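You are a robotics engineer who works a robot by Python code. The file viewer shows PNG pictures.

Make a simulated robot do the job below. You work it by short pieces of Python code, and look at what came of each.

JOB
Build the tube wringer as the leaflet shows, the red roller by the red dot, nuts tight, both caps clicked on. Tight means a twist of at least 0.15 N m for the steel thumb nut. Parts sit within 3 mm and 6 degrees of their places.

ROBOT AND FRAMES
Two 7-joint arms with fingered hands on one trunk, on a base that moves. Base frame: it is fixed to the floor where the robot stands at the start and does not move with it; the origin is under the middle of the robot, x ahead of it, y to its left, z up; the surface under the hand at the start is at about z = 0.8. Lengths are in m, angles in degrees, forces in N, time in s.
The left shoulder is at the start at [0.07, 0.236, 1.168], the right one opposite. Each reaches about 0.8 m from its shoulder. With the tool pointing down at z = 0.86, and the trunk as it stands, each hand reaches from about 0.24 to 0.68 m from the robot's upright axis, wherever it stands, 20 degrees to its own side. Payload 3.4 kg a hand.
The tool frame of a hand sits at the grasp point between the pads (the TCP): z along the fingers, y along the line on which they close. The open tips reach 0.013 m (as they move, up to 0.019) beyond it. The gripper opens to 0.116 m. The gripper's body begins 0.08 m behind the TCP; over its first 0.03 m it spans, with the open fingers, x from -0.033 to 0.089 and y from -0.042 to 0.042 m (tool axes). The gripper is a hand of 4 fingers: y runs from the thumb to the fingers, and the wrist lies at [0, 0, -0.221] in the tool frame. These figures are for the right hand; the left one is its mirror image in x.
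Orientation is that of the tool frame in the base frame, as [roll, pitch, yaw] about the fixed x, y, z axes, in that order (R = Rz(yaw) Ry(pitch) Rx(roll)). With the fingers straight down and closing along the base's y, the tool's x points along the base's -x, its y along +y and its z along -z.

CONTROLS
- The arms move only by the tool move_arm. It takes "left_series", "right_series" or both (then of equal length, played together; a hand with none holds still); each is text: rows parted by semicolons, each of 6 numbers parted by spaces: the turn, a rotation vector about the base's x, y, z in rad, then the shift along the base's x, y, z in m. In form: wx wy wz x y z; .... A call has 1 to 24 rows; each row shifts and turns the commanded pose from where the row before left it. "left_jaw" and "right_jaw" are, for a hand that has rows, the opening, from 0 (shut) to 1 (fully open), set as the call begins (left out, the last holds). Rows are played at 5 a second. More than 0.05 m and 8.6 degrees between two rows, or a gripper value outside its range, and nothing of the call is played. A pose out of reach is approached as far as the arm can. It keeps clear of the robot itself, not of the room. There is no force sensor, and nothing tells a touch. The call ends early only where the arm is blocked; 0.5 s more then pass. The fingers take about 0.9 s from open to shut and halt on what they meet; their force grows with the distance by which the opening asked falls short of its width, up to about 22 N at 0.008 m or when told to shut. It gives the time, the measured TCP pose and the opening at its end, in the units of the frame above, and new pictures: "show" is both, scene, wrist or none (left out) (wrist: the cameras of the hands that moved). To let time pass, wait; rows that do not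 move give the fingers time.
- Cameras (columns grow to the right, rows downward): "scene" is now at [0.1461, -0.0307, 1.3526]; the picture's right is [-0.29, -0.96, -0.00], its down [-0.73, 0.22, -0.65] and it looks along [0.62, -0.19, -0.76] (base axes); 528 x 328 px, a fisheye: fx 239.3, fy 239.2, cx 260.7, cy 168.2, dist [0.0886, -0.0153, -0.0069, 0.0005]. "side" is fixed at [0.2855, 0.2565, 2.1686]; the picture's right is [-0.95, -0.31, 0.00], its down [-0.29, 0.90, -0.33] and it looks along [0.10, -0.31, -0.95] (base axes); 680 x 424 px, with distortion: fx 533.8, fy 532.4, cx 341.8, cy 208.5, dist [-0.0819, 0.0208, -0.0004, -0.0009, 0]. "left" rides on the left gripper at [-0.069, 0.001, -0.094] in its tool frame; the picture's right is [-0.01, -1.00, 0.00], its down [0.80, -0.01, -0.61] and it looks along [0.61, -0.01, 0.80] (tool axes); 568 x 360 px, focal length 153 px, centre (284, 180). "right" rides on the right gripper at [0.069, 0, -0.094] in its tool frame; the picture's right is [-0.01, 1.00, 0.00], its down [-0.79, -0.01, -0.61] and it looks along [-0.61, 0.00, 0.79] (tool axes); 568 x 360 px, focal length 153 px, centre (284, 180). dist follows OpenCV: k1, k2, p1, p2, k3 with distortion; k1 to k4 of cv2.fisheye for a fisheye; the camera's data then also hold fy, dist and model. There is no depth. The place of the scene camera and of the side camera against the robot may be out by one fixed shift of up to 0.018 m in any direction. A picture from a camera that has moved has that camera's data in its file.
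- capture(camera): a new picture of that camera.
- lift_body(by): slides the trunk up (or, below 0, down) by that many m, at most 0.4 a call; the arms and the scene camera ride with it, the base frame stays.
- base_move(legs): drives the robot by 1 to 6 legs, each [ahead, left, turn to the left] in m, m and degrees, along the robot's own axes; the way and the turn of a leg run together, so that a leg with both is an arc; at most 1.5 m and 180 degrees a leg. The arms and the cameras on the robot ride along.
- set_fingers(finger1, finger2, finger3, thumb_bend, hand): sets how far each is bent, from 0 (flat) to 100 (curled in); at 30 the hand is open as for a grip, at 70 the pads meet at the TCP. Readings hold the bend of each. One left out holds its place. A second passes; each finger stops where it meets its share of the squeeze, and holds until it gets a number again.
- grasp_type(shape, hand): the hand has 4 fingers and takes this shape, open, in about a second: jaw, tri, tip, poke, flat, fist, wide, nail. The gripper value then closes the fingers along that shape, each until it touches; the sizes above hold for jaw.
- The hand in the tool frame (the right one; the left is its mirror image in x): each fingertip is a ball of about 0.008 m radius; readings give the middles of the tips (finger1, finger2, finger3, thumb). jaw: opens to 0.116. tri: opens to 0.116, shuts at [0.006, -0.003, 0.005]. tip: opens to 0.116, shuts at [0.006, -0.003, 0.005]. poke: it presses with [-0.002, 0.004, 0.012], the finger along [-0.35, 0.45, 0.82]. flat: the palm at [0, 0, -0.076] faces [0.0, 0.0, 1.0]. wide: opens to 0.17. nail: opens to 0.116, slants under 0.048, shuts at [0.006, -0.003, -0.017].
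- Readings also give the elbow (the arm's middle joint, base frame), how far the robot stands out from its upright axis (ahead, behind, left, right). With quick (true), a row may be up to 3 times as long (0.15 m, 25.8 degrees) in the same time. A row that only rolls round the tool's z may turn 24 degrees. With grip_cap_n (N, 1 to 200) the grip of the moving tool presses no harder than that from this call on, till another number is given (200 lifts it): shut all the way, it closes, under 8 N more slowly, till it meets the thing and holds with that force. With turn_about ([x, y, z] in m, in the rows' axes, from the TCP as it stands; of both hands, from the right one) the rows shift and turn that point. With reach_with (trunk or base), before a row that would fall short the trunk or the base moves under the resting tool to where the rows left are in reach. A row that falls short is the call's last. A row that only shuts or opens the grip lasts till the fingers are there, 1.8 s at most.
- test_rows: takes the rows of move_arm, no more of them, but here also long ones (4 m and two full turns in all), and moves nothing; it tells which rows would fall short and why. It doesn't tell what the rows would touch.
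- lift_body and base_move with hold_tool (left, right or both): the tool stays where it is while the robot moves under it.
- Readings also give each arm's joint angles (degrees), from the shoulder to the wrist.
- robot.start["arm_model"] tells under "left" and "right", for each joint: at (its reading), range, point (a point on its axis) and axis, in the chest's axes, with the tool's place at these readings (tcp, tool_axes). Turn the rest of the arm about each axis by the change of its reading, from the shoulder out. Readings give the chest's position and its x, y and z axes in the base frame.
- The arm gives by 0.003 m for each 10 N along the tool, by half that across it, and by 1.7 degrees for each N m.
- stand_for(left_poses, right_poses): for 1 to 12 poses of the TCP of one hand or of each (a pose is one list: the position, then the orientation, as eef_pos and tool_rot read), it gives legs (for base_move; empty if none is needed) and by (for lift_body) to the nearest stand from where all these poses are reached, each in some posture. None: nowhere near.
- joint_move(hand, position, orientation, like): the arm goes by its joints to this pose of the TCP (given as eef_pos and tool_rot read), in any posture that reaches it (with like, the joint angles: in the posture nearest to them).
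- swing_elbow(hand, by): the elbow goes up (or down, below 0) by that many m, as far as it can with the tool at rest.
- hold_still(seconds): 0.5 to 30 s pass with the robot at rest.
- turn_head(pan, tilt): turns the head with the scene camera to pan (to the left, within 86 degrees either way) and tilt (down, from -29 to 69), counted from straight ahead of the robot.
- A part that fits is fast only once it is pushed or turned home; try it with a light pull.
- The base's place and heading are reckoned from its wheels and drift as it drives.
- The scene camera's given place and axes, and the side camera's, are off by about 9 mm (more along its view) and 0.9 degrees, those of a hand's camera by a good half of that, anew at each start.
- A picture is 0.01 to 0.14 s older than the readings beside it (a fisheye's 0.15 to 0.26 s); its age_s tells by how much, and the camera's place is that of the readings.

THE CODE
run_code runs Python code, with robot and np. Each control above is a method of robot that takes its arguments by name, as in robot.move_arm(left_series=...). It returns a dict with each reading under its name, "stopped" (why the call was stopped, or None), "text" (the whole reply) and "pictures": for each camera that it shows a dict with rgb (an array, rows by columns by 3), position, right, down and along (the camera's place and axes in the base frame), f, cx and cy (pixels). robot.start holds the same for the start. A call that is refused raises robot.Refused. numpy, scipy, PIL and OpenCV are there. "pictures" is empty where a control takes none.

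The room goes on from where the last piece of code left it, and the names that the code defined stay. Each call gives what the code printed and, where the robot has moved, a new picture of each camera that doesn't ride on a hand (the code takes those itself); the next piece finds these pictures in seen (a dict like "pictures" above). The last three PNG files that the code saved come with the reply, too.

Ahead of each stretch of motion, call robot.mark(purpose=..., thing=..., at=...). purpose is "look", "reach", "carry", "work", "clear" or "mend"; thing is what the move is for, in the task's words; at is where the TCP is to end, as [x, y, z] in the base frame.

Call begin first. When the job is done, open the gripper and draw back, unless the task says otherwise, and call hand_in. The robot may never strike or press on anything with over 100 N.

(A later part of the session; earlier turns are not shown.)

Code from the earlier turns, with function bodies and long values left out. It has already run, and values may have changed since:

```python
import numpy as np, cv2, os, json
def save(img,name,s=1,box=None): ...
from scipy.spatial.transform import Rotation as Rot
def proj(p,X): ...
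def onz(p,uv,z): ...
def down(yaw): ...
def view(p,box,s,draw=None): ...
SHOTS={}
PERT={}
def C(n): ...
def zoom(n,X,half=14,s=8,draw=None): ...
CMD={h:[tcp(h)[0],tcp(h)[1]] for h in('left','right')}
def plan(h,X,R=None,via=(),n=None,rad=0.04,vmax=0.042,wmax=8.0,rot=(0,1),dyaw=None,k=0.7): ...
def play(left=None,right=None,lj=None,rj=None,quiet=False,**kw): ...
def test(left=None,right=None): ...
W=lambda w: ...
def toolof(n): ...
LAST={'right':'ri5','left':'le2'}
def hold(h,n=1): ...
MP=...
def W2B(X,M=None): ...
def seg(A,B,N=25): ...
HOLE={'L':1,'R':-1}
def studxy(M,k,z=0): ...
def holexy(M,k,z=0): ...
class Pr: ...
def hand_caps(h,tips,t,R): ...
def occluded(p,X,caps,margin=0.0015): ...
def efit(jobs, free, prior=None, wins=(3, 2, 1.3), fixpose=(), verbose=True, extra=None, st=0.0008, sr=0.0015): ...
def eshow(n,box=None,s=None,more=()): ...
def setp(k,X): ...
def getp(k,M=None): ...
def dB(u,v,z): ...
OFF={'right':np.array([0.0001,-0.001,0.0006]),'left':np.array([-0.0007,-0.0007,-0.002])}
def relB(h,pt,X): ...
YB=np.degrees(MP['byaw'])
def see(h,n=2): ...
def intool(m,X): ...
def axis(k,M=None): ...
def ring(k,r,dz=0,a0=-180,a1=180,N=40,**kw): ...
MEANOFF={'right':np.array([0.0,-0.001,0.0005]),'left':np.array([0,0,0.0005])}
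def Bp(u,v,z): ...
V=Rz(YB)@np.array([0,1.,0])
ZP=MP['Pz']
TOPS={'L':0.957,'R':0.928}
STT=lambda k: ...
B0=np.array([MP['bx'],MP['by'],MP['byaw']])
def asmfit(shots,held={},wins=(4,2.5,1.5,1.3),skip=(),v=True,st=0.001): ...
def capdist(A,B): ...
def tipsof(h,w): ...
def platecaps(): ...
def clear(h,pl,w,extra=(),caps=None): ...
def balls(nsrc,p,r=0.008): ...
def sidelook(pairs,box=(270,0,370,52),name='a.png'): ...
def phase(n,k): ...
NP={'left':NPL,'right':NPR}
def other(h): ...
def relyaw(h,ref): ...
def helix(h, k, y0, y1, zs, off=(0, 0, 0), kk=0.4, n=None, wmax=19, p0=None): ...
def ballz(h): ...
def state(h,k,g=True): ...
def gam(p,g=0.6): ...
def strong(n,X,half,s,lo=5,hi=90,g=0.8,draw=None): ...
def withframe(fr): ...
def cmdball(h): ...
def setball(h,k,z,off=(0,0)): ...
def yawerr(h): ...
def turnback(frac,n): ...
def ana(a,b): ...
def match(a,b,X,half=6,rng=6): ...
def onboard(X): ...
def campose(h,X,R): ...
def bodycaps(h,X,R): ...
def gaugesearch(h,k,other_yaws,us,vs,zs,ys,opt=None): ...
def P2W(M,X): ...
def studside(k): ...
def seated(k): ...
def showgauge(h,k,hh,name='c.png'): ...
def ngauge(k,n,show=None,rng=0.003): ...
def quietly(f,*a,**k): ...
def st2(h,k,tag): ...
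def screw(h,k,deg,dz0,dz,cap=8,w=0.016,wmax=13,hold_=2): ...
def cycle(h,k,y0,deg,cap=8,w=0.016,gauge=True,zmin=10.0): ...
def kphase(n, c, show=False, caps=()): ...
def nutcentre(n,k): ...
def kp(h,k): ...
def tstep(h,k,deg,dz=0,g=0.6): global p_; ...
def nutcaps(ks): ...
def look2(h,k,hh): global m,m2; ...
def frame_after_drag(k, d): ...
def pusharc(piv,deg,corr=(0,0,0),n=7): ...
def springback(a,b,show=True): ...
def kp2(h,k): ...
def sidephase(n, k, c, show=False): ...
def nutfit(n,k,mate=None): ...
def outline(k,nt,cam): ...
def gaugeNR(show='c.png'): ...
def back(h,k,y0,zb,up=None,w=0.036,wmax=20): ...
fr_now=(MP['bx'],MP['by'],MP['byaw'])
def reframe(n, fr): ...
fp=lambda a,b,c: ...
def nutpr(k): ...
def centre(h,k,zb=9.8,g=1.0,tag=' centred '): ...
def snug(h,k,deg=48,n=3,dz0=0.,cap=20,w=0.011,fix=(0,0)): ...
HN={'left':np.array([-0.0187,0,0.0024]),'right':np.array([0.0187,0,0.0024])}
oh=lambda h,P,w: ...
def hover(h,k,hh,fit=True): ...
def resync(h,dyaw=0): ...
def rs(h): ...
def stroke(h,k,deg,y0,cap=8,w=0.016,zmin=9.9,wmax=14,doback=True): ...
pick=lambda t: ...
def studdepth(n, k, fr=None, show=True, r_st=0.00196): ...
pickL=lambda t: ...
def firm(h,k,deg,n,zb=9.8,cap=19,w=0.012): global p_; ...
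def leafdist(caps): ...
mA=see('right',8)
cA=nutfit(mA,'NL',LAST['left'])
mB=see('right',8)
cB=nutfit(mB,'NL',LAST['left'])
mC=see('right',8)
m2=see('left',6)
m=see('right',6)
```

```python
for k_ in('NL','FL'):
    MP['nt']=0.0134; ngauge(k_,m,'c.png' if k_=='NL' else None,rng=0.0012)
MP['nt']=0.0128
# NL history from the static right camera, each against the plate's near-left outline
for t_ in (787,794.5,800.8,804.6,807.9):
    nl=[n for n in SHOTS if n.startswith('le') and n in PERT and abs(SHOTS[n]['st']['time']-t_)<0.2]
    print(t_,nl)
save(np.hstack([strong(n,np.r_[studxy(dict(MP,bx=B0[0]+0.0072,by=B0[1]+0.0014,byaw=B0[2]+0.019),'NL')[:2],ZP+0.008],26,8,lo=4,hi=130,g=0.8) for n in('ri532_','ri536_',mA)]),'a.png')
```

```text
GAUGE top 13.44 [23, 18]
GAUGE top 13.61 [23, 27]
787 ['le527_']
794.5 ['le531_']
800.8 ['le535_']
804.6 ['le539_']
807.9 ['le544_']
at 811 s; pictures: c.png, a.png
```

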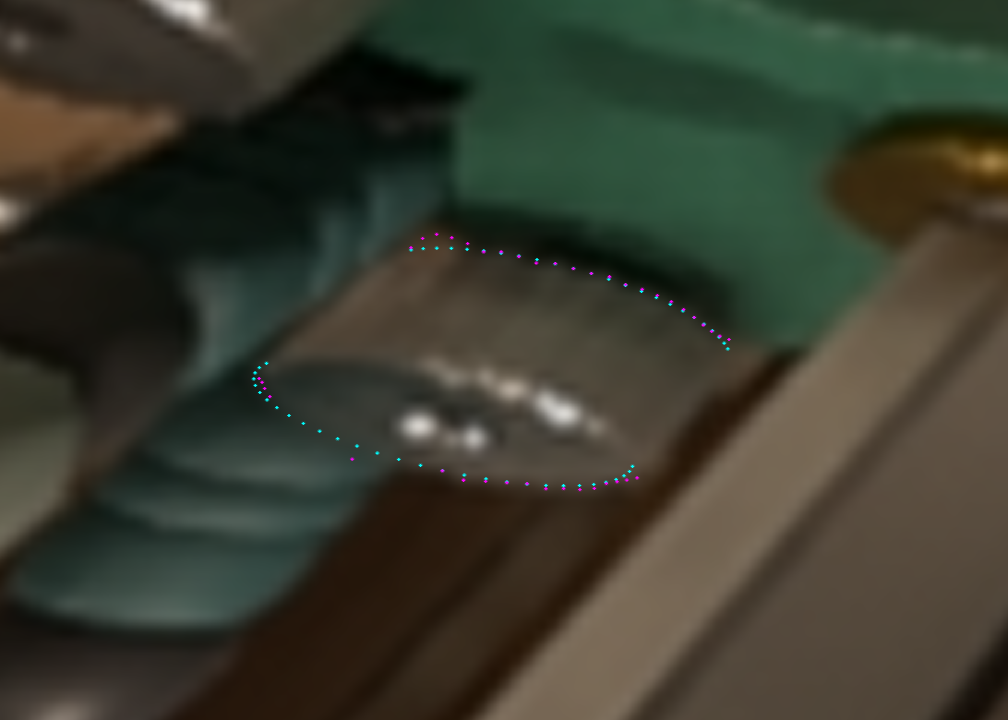

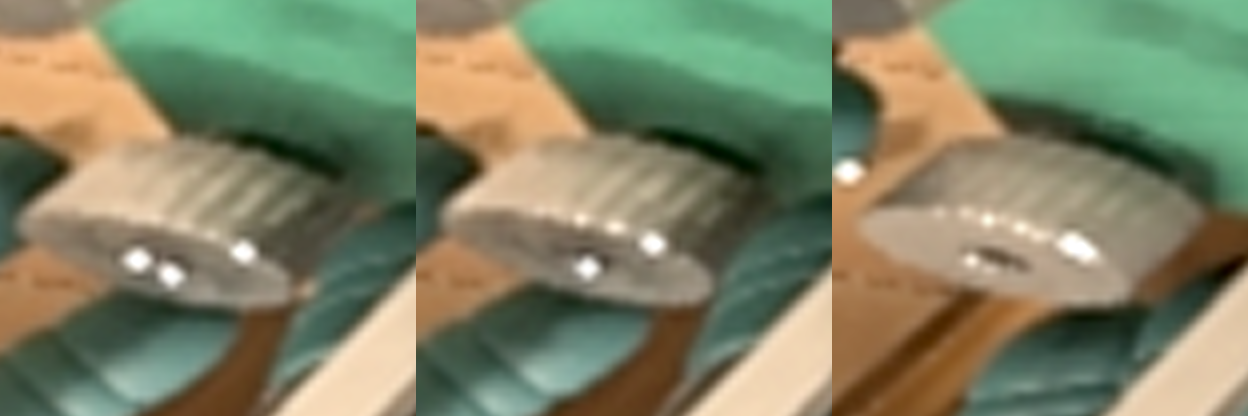

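```python
print(TOPS,HOLE)
save(view(gam(C(m2)),(120,0,260,120),9),'a.png'); save(view(gam(C(m)),(270,140,340,210),14),'b.png')
```

```text
{'L': 0.957, 'R': 0.928} {'L': 1, 'R': -1}
at 811 s; pictures: a.png, b.png
```

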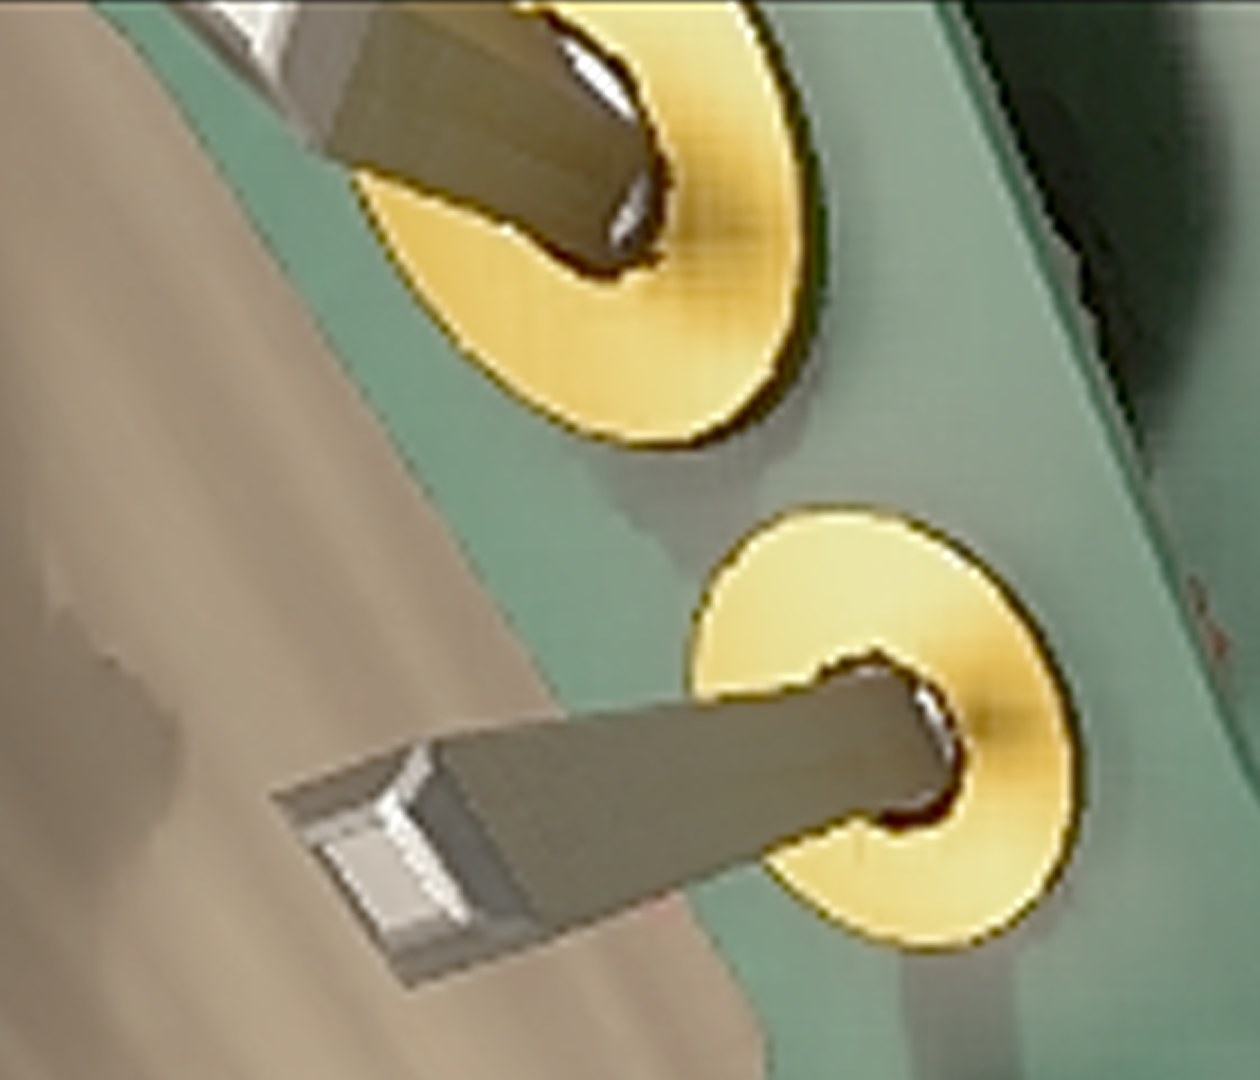

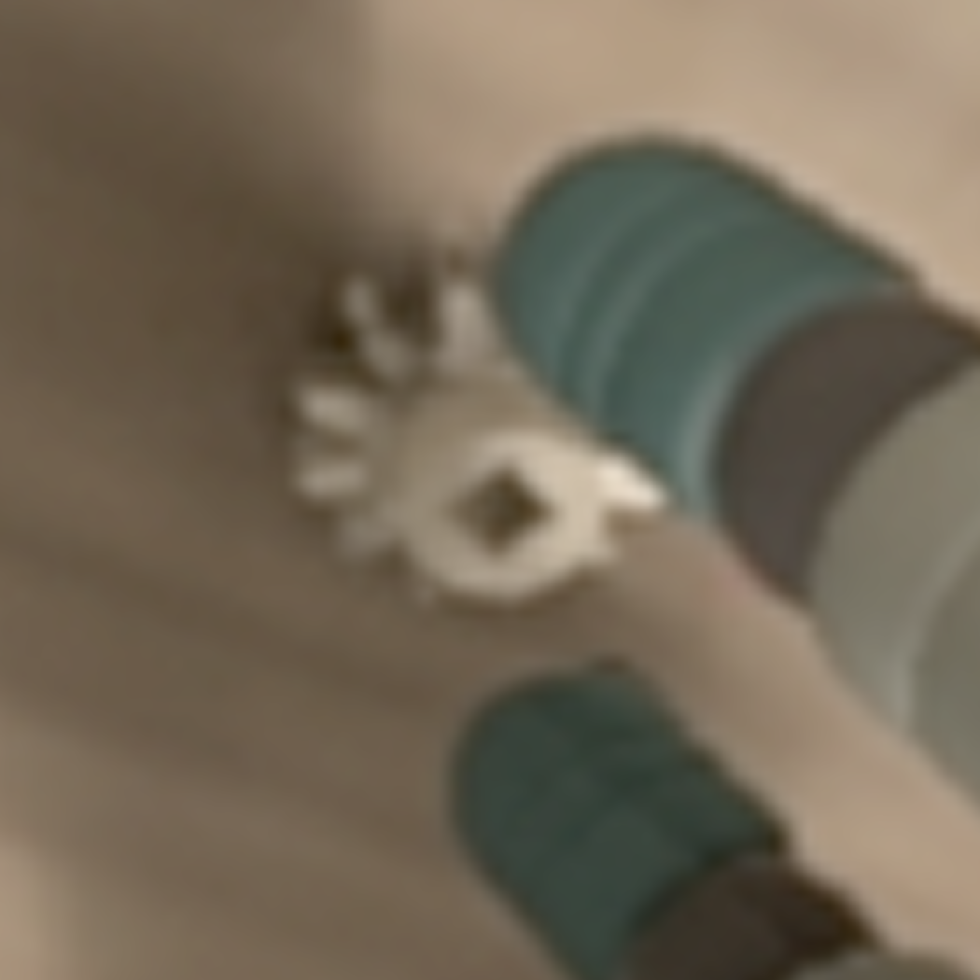

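```python
cv_=lambda pts,x0,y0,s:(np.array(pts,float)+0.5)/s-0.5+[x0,y0]
p=C(m2)
for z in(0.952,0.954,0.956):
    Q=W2B(onz(p,cv_([(432,742),(540,925),(410,988),(272,795)],120,0,9),z))[:,:2]*1000; E=np.roll(Q,-1,0)-Q
    print(z,Q.mean(0).round(1),np.linalg.norm(E,axis=1).round(1),((np.degrees(np.arctan2(E[:,1],E[:,0]))+45)%90-45).round(1))
for z in(0.955,0.957,0.959):
    Q=W2B(onz(p,cv_([(385,805),(468,922),(388,955),(305,835)],120,0,9),z))[:,:2]*1000; print('top',z,Q.mean(0).round(1))
Q=W2B(onz(p,cv_([(325,155),(372,0)],120,0,9),0.925))[:,:2]*1000; E=Q[1]-Q[0]; print('grey',Q.round(1),(np.degrees(np.arctan2(E[1],E[0]))+45)%90-45)
p=C(m); Q=onz(p,cv_([(508,465),(555,508),(503,553),(452,510)],270,140,14),0.8247); E=np.roll(Q,-1,0)-Q
print('gearA',Q.mean(0),np.linalg.norm(E,axis=1).round(4),((np.degrees(np.arctan2(E[:,1],E[:,0]))+45)%90-45).round(1))
n='ri344_'; save(zoom(gam(C('ri362_x')),np.r_[holexy(dict(MP,bx=fr_now[0],by=fr_now[1],byaw=fr_now[2]),'R')[:2],0.925],22,20),'a.png')
save(zoom(gam(C('ri352_x')),np.r_[holexy(dict(MP,bx=fr_now[0],by=fr_now[1],byaw=fr_now[2]),'R')[:2],0.925],22,20),'b.png')
```

```text
0.952 [ 1.8 14.6] [6.6 6.9 7.4 7.3] [-6.5  0.7 -3.3 -5.8]
0.954 [ 0.5 14.8] [6.4 6.7 7.1 7. ] [-6.5  0.7 -3.3 -5.8]
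0.956 [-0.9 15. ] [6.2 6.5 6.9 6.8] [-6.5  0.7 -3.3 -5.8]
top 0.955 [ 1.2 14.9]
top 0.957 [-0.2 15.1]
top 0.959 [-1.6 15.3]
grey [[  1.9 -11.4]
 [ -3.8 -14.3]] 27.053562316950604
gearA [ 0.5628 -0.3623  0.8247] [0.0066 0.0066 0.007  0.0068] [-32.7 -27.4 -31.4 -30.7]
at 811 s; pictures: a.png, b.png
```

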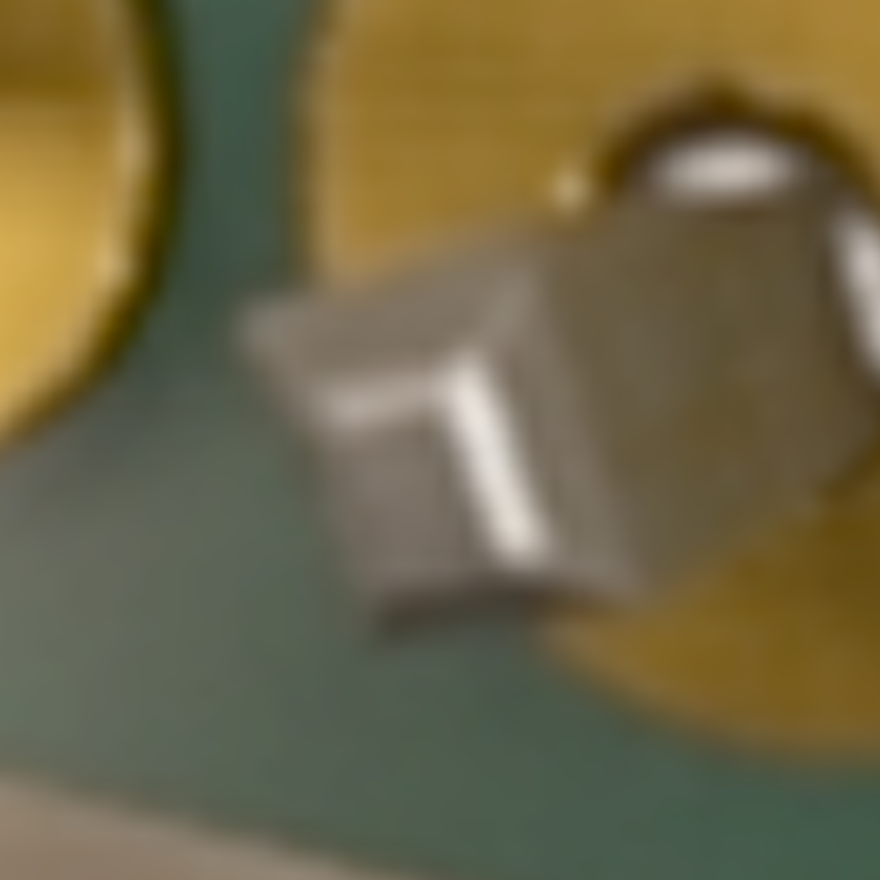

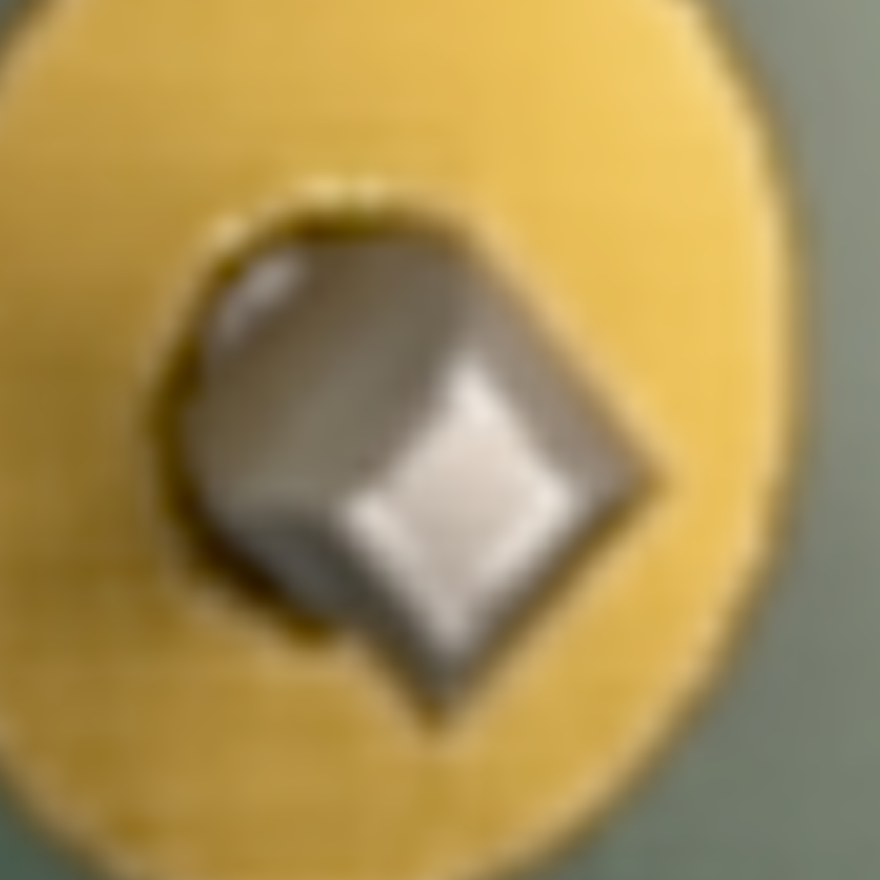

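```python
Mo=dict(MP,bx=fr_now[0],by=fr_now[1],byaw=fr_now[2])
for n,pts,z in(('ri352_x',[(665,485),(437,730),(215,515),(468,250)],0.925),('ri352_x',[(470,355),(580,498),(452,650),(340,515)],0.928),('ri362_x',[(235,315),(530,235),(650,590),(375,635)],0.925)):
    p=C(n); uv=proj(p,np.r_[holexy(Mo,'R')[:2],0.925])[0].round(); Q=W2B(onz(p,cv_(pts,uv[0]-22,uv[1]-22,20),z),Mo)[:,:2]*1000; E=np.roll(Q,-1,0)-Q
    print(n,Q.mean(0).round(1),np.linalg.norm(E,axis=1).round(1),((np.degrees(np.arctan2(E[:,1],E[:,0]))+45)%90-45).round(1))
Ln=[n for n in SHOTS if n.startswith('le') and n.endswith('_') and n in PERT]
n=pickL(798); p=C(n); save(view(gam(p),(100,0,300,130),6),'a.png'); print(n)
```

```text
ri352_x [ -0.6 -16.5] [6.7 6.9 7.1 6.4] [21.4 27.2 18.2 24. ]
ri352_x [ -0.6 -16.3] [3.7 3.8 3.7 3.8] [21.4 24.2 21.9 23.9]
ri362_x [ -0.1 -15.4] [7.5 7.5 7.1 7. ] [28.9 23.9 24.7 26.7]
le533_
at 811 s; pictures: a.png
```

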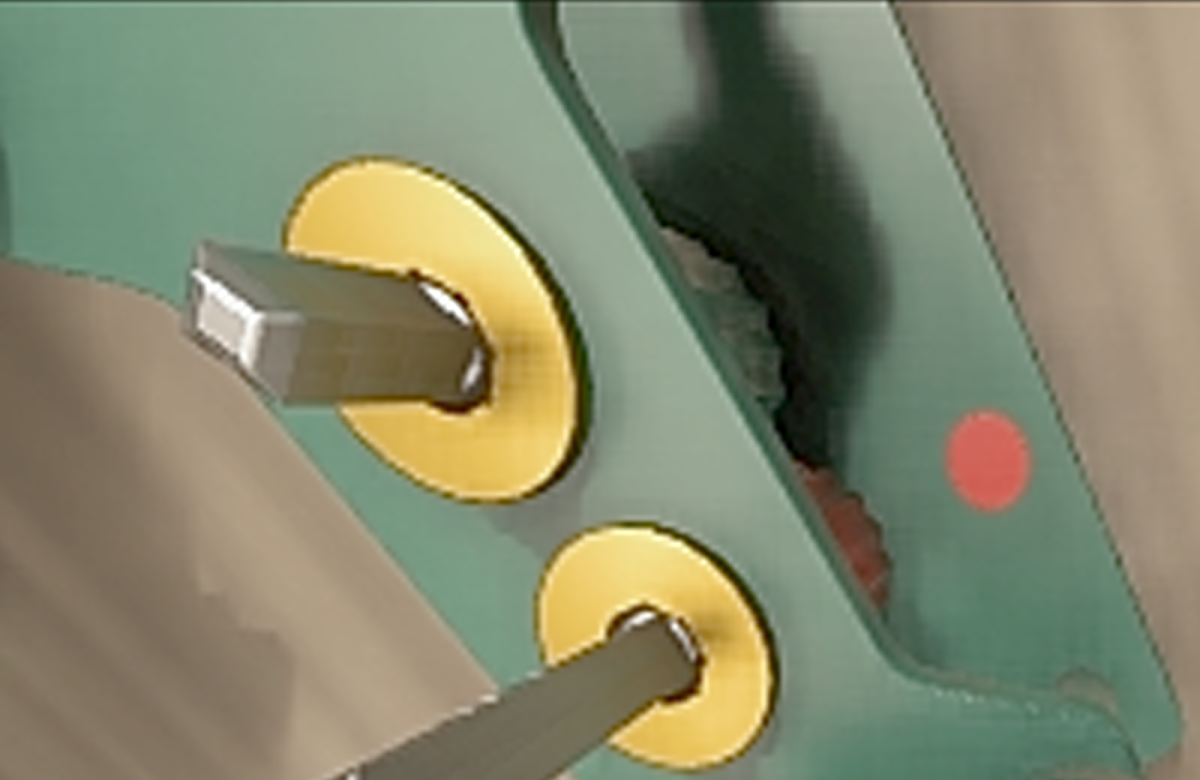

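```python
SQ={'L':-4.0,'R':25.0}
def leftbody(uv): return (uv[:,1]>246)&(np.abs(uv[:,0]-282)<np.interp(uv[:,1],[250,270,360],[115,140,182]))
Ptest=np.vstack([np.r_[holexy(MP,k)[:2]+0.012*np.array([np.cos(a),np.sin(a)]),z] for k,zs in(('L',(0.905,0.93,0.965)),('R',(0.905,0.935))) for z in zs for a in(0,1.57,3.14,4.71)])
res=[]
for u in(0.11,0.125,0.14,0.16):
  for v in(0.05,0.07,0.09,0.11,0.13):
    for z in(0.89,0.91,0.93):
      for y in(-45,-30,-15,0):
        R=down(YB+y); X=Bp(u,v,z); q=campose('left',X,R); uv=proj(q,Ptest)
        if ((Ptest-q['position'])@q['along']).min()<0.03 or uv[:,0].max()>555 or uv[:,1].max()>345 or leftbody(uv).any(): continue
        if occluded(q,Ptest,hand_caps('left',tipsof('left',0.03),X,R),0.002).any(): continue
        cl=min(capdist(oh('left',(X,R),0.03),oh('right',(np.r_[holexy(MP,k)[:2],zz]-down(YB+yy)@HN['right'],down(YB+yy)),0.024)) for k,yy in(('R',270),('L',90)) for zz in(0.92,0.975))
        S=np.r_[holexy(MP,'L')[:2],0.95]; g=np.linalg.norm(proj(q,S+0.001*V)-proj(q,S)); res.append((round(g,2),u,v,z,y,round(cl*1000),uv.mean(0).round().tolist()))
res.sort(reverse=True)
for r_ in [r_ for r_ in res if r_[5]>30][:12]: print(r_)
print(W2B([0.618,-0.154,0.82]),W2B([0.577,-0.121,0.84]),relyaw('left',-100))
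```

```text
(np.float64(1.7), 0.14, 0.13, 0.89, -30, 57, [495.0, 256.0])
(np.float64(1.67), 0.11, 0.13, 0.91, -30, 32, [477.0, 217.0])
(np.float64(1.65), 0.125, 0.11, 0.89, -30, 35, [468.0, 255.0])
(np.float64(1.64), 0.14, 0.07, 0.89, -45, 35, [461.0, 252.0])
(np.float64(1.6), 0.14, 0.09, 0.91, -45, 32, [467.0, 221.0])
(np.float64(1.56), 0.14, 0.11, 0.93, -45, 41, [472.0, 193.0])
(np.float64(1.55), 0.125, 0.13, 0.91, -30, 41, [474.0, 226.0])
(np.float64(1.54), 0.16, 0.13, 0.89, -30, 72, [489.0, 265.0])
(np.float64(1.54), 0.16, 0.07, 0.89, -45, 54, [465.0, 260.0])
(np.float64(1.54), 0.14, 0.11, 0.89, -30, 47, [466.0, 262.0])
(np.float64(1.5), 0.16, 0.09, 0.91, -45, 51, [470.0, 231.0])
(np.float64(1.46), 0.16, 0.11, 0.93, -45, 58, [475.0, 204.0])
[ 0.1344  0.0594 -0.0044] [0.0895 0.0869 0.0156] -110.15251002394419
at 811 s; pictures: none, as the robot has not moved
```

```python
rs('left'); rs('right'); c,R=CMD['left']; y=relyaw('left',-110)
Xl=Bp(0.14,0.102,0.895); Rl=down(YB-35)
pl=plan('left',Xl,Rl,via=[c+[0,0,0.03]+dB(0,4,0),Bp(0.0,0.112,0.945),Bp(0.10,0.108,0.925)],n=13,rad=0.025,rot=(0.2,0.95),dyaw=-35-y)
print(clear('left',pl,0.034))
GA=np.array([0.5628,-0.3623,0.8247]); Rr=down(214); HG=np.array([0.019,0,0.0035])
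Xr=GA-Rr@HG+[0,0,0.018]-np.r_[MEANOFF['right'][:2],0]; c=CMD['right'][0]
pr=plan('right',Xr,Rr,via=[np.r_[Xr[:2],Xr[2]+0.02]],n=8,rad=0.02,rot=(0,0.8))
print(np.round([np.degrees(Rot.from_matrix(a[1]@b[1].T).magnitude()) for a,b in zip(pl[:-1],pl[1:])])); test(left=pl,right=pr+[pr[-1]]*5)
robot.mark(purpose='reach',thing='first gear (right hand); the left hand clears the frame',at=(Xr-[0,0,0.018]).tolist())
play(left=pl,right=hold('right',5)+pr,rj=W(0.024),grip_cap_n=6,quick=True)
m=see('right',6); m2=see('left',4); save(np.vstack([C(m2)['rgb'],C(m)['rgb']]),'a.png',2); save(zoom(gam(C(m)),GA-[0,0,0.005],34,14),'b.png')
```

```text
[3, 10, 22, 25, 26, 27, 18, 24, 37, 42, 44, 48, 51]
[ 0.  1.  5.  7.  9. 10. 10. 10.  9.  7.  5.  1.]
every row is in reach
left fingertips at the last pose, as now bent (base frame): [[0.66, -0.106, 0.89], [0.631, -0.081, 0.892], [0.598, -0.118, 0.891], [0.625, -0.143, 0.892]]
right fingertips at the last pose, as now bent (base frame): [[0.577, -0.382, 0.841], [0.546, -0.403, 0.841], [0.517, -0.362, 0.841], [0.549, -0.34, 0.841]]
["left joints allow a turn about the tool's z of: [120.0, -240.0]", "right joints allow a turn about the tool's z of: [260.0, -80.0]"]
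left t=814.1 [ 0.6286 -0.1132  0.8948] yaw -42.1 err mm [-0.4 -0.7 -0.2] deg [-0.   0.4  0.2] w 0.0347 q [97, 23, -108, 92, -83, 75, -52] chest z 1.169
right t=814.1 [ 0.5451 -0.3718  0.8458] yaw -145.8 err mm [-1.9 -0.4 -0.4] deg [0.2 0.  0.2] w 0.0243 q [67, 52, -80, 105, -106, 86, -86] chest z 1.169
at 814 s; pictures: scene, side, a.png, b.png
```

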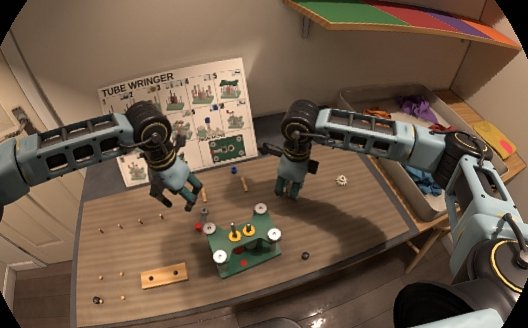

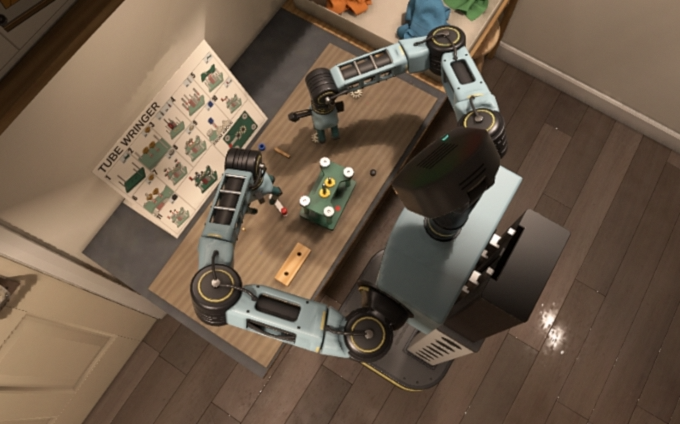

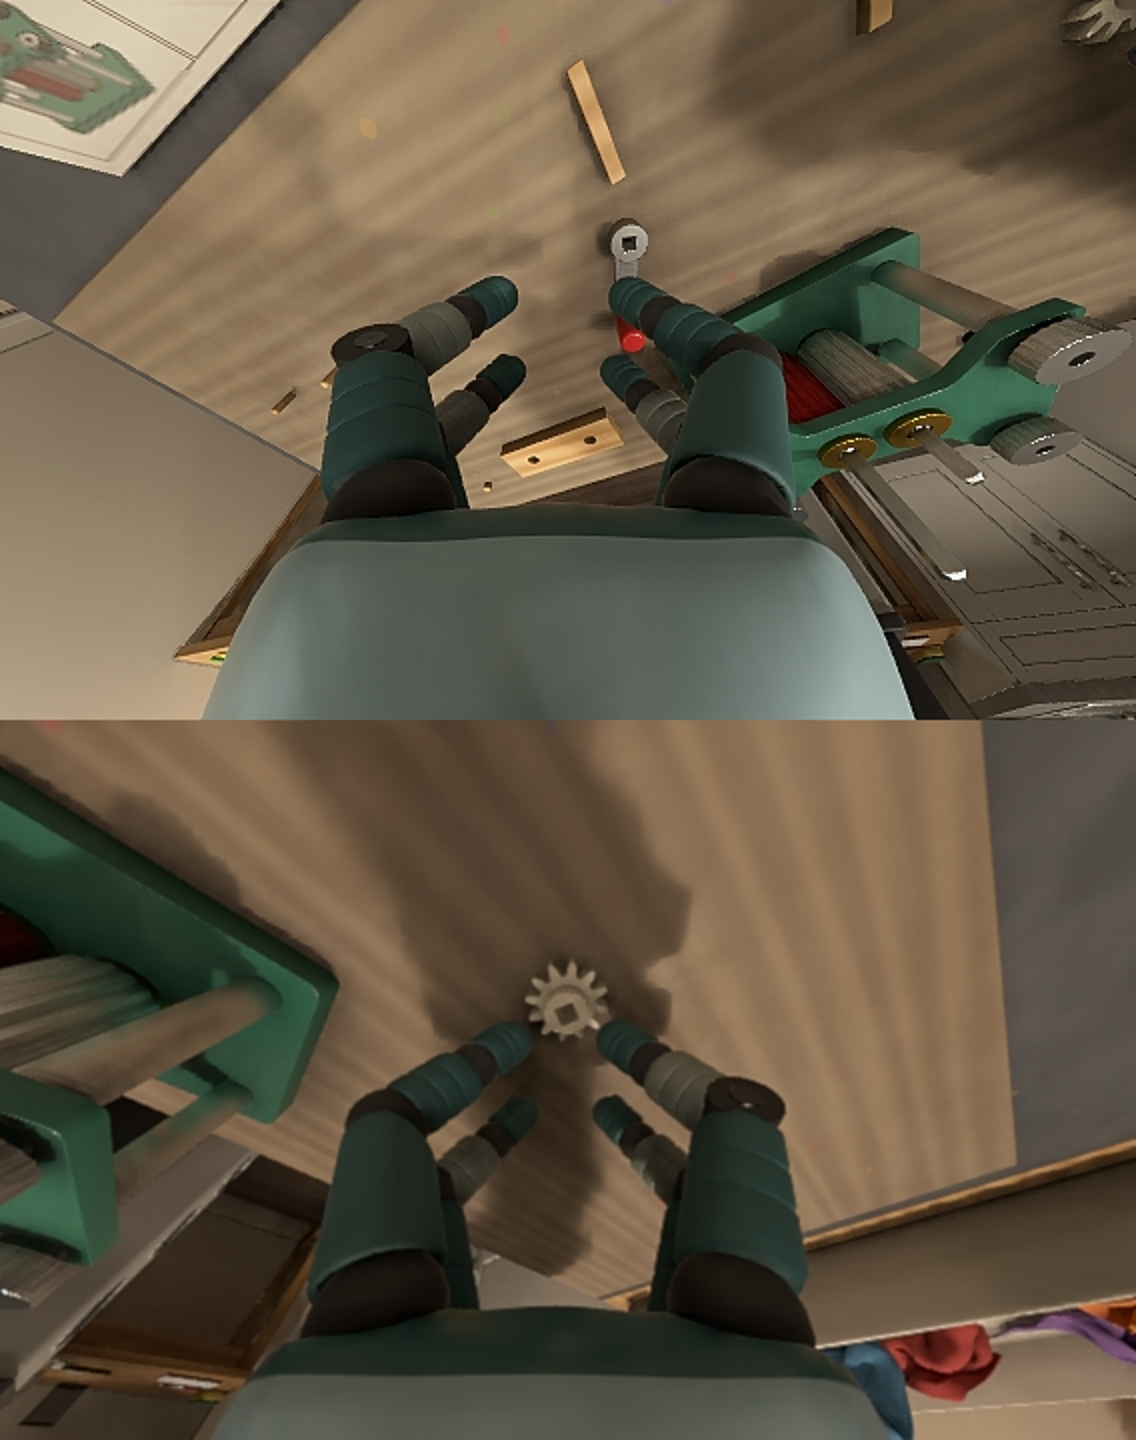

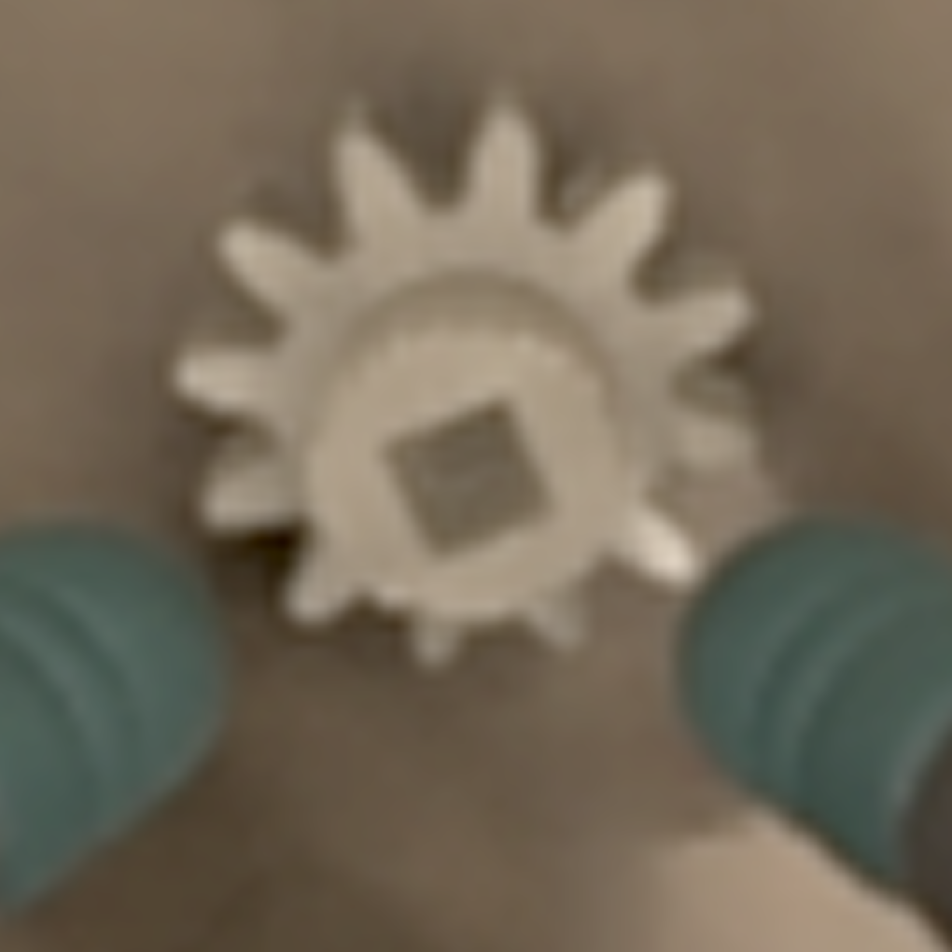

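```python
MP.update(gra=0.0178,grr=0.0120,gw0=0.0022,gw1=0.0018,gw2=0.0007,ghr=0.009,gh=0.010,gsq=0.0039,gd=0.006)
def gframe(k,M):
    a=axis(k,M); th=M[k+'yaw']; e1=np.array([np.cos(th),np.sin(th),0]); e1-=a*(e1@a); e1/=np.linalg.norm(e1); return getp(k,M),e1,np.cross(a,e1),a
def gearp(k,teeth=range(12),hub=True):
    def tooth(M,c,i):
        P,e1,e2,a=gframe(k,M); th=i*np.pi/6; d=e1*np.cos(th)+e2*np.sin(th); n=np.cross(a,d); rm=0.0152
        prof=np.array([(M['grr']+0.0006,-M['gw0']),(0.0140,-(M['gw0']+M['gw1'])/2),(rm,-M['gw1']),((rm+M['gra'])/2,-(M['gw1']+M['gw2'])/2-0.0001),(M['gra']-0.0004,-M['gw2']-0.0001),(M['gra'],0)])
        prof=np.vstack([prof,prof[-2::-1]*[1,-1]]); return P-a*M['gh']+np.outer(prof[:,0],d)+np.outer(prof[:,1],n)
    def sq(M,c,i):
        P,e1,e2,a=gframe(k,M); th=i*np.pi/2; d=e1*np.cos(th)+e2*np.sin(th); n=np.cross(a,d); return seg(P+d*M['gsq']-n*0.0027,P+d*M['gsq']+n*0.0027,7)
    o=[Pr(k+'tooth',lambda M,c,i=i:tooth(M,c,i),'Y',own=False,sig=1.0) for i in teeth]+[Pr(k+'sq',lambda M,c,i=i:sq(M,c,i),'Y',own=True,sig=0.5) for i in range(4)]
    if hub: o+=[ring(k,'ghr',N=36,feat='Y',sig=0.8),ring(k,'ghr',dz='gh',a0=125,a1=235,N=14,feat='Y',sig=1.0)]
    return o
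def hubcap(n,k):
    t,R=toolof(n); P,e1,e2,a=gframe(k,MP); return [(R.T@(P-a*0.006+0.004*(e1*np.cos(x)+e2*np.sin(x))-t),R.T@(P-a*0.004+0.004*(e1*np.cos(x)+e2*np.sin(x))-t),0.0045,0.0045) for x in np.arange(0,6.28,0.785)]
p=C(m); uv=proj(p,GA-[0,0,0.005])[0].round(); Q=onz(p,cv_([(508,398),(555,512),(442,562),(380,445)],uv[0]-34,uv[1]-34,14),0.8247); E=np.roll(Q,-1,0)-Q
print(Q.mean(0),np.linalg.norm(E,axis=1),((np.degrees(np.arctan2(E[:,1],E[:,0]))+45)%90-45).round(1))
setp('G',Q.mean(0)); MP.update(Gtx=0,Gty=0,Gyaw=np.radians(np.mean((np.degrees(np.arctan2(E[:,1],E[:,0]))+45)%90-45)))
efit({m:(gearp('G'),hubcap(m,'G'))},['Gx','Gy','Gyaw','gh','gra','gw1','gw2','ghr','gsq'],prior=dict(Gyaw=0.2),fixpose=[m],wins=(2,1.5,1.2))
save(eshow(m),'a.png'); print(intool(m,getp('G'))*1000)
n='ri381_' if 'ri381_' in SHOTS else None
Rn=[n for n in SHOTS if n.startswith('ri') and n.endswith('_') and n in PERT]
ims=[]
for t_ in(579,590,542.6):
    n=min(Rn,key=lambda n:abs(SHOTS[n]['st']['time']-t_)); M_=dict(MP); c_=C(n)['position']
    ims.append(zoom(gam(C(n)),getp('G')-[0,0,0.008],26,8,draw=[(np.vstack([pr.fn(M_,c_) for pr in gearp('G')]),(0,255,255))]))
save(np.hstack(ims),'b.png')
```

```text
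[ 0.5641 -0.3603  0.8247] [0.0076 0.0075 0.0082 0.0079] [-34.6 -30.3 -31.2 -35. ]
Gx=564.00(0.11) Gy=-360.08(0.10) Gyaw=-34.14(0.42) gh=9.88(0.41) gra=17.92(0.31) gw1=1.78(0.18) gw2=0.85(0.37) ghr=9.20(0.14) gsq=3.99(0.10)
ri554_  Gtooth:122/0.10 Gsq:28/0.07 G_oghr:47/0.19
[21.3439  0.5243 21.3789]
at 814 s; pictures: a.png, b.png
```

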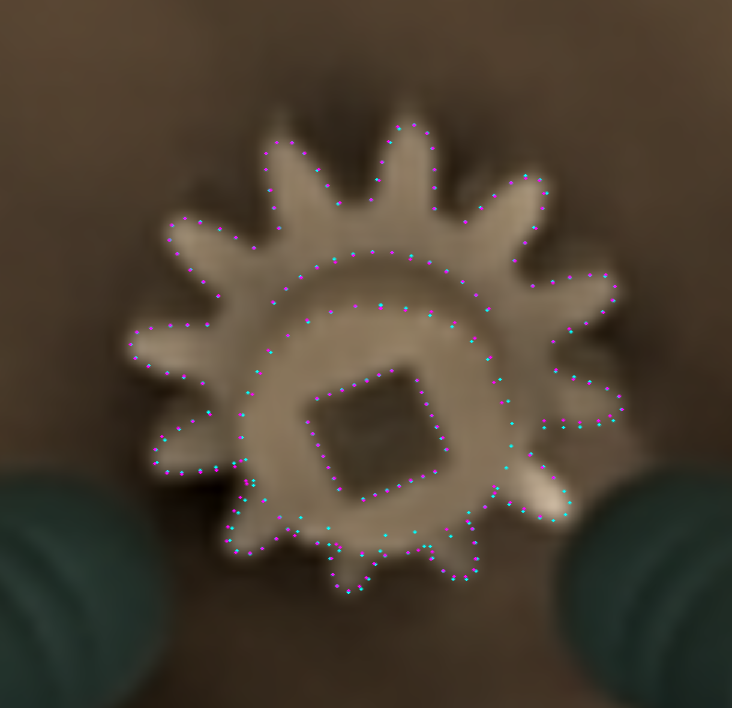

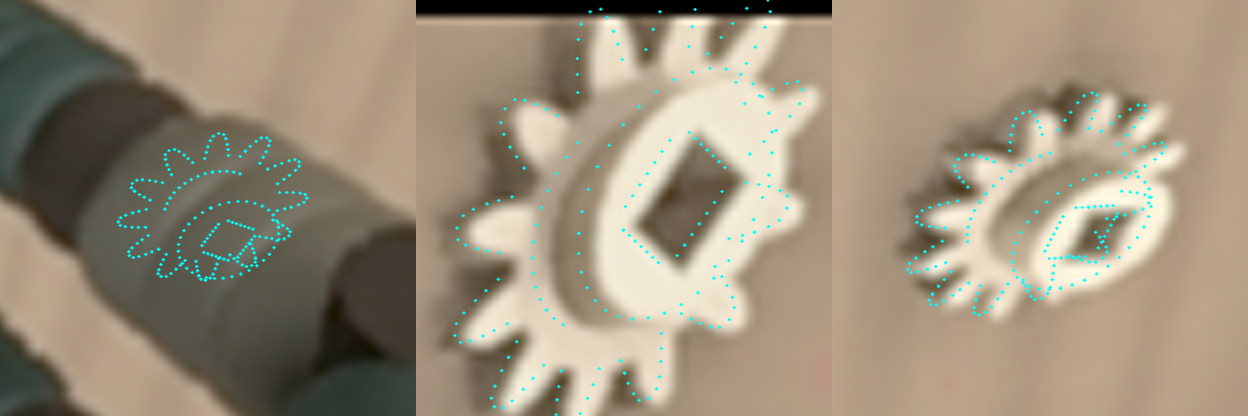

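```python
Rn=[n for n in SHOTS if n.startswith('ri') and n.endswith('_') and n in PERT]; Ln=[n for n in SHOTS if n.startswith('le') and n.endswith('_') and n in PERT]
ims=[]
for t_,i in((800.8,0),(804.6,0),(691.7,1),(794.5,3)):
    nr=min(Rn,key=lambda n:abs(SHOTS[n]['st']['time']-t_)); nl=min(Ln,key=lambda n:abs(SHOTS[n]['st']['time']-t_)); t,R=toolof(nl); c=t+R@np.array(SHOTS[nl]['st']['left_fingertips'][i])
    ims.append(strong(nr,c,26,11,lo=4,hi=120,g=0.7,draw=[(b_,(0,255,255)) for b_ in balls(nl,C(nr))]))
save(np.vstack([np.hstack(ims[:2]),np.hstack(ims[2:])]),'a.png')
ims=[]
for t_,i in((556,0),(544,0),(552.8,0),(585,3)):
    nr=min(Rn,key=lambda n:abs(SHOTS[n]['st']['time']-t_)); nl=min(Ln,key=lambda n:abs(SHOTS[n]['st']['time']-t_)); t,R=toolof(nr); c=t+R@np.array(SHOTS[nr]['st']['right_fingertips'][i])
    ims.append(strong(nl,c,26,11,lo=4,hi=120,g=0.7,draw=[(b_,(0,255,255)) for b_ in balls(nr,C(nl))]))
save(np.vstack([np.hstack(ims[:2]),np.hstack(ims[2:])]),'b.png')
```

```text
at 814 s; pictures: a.png, b.png
```

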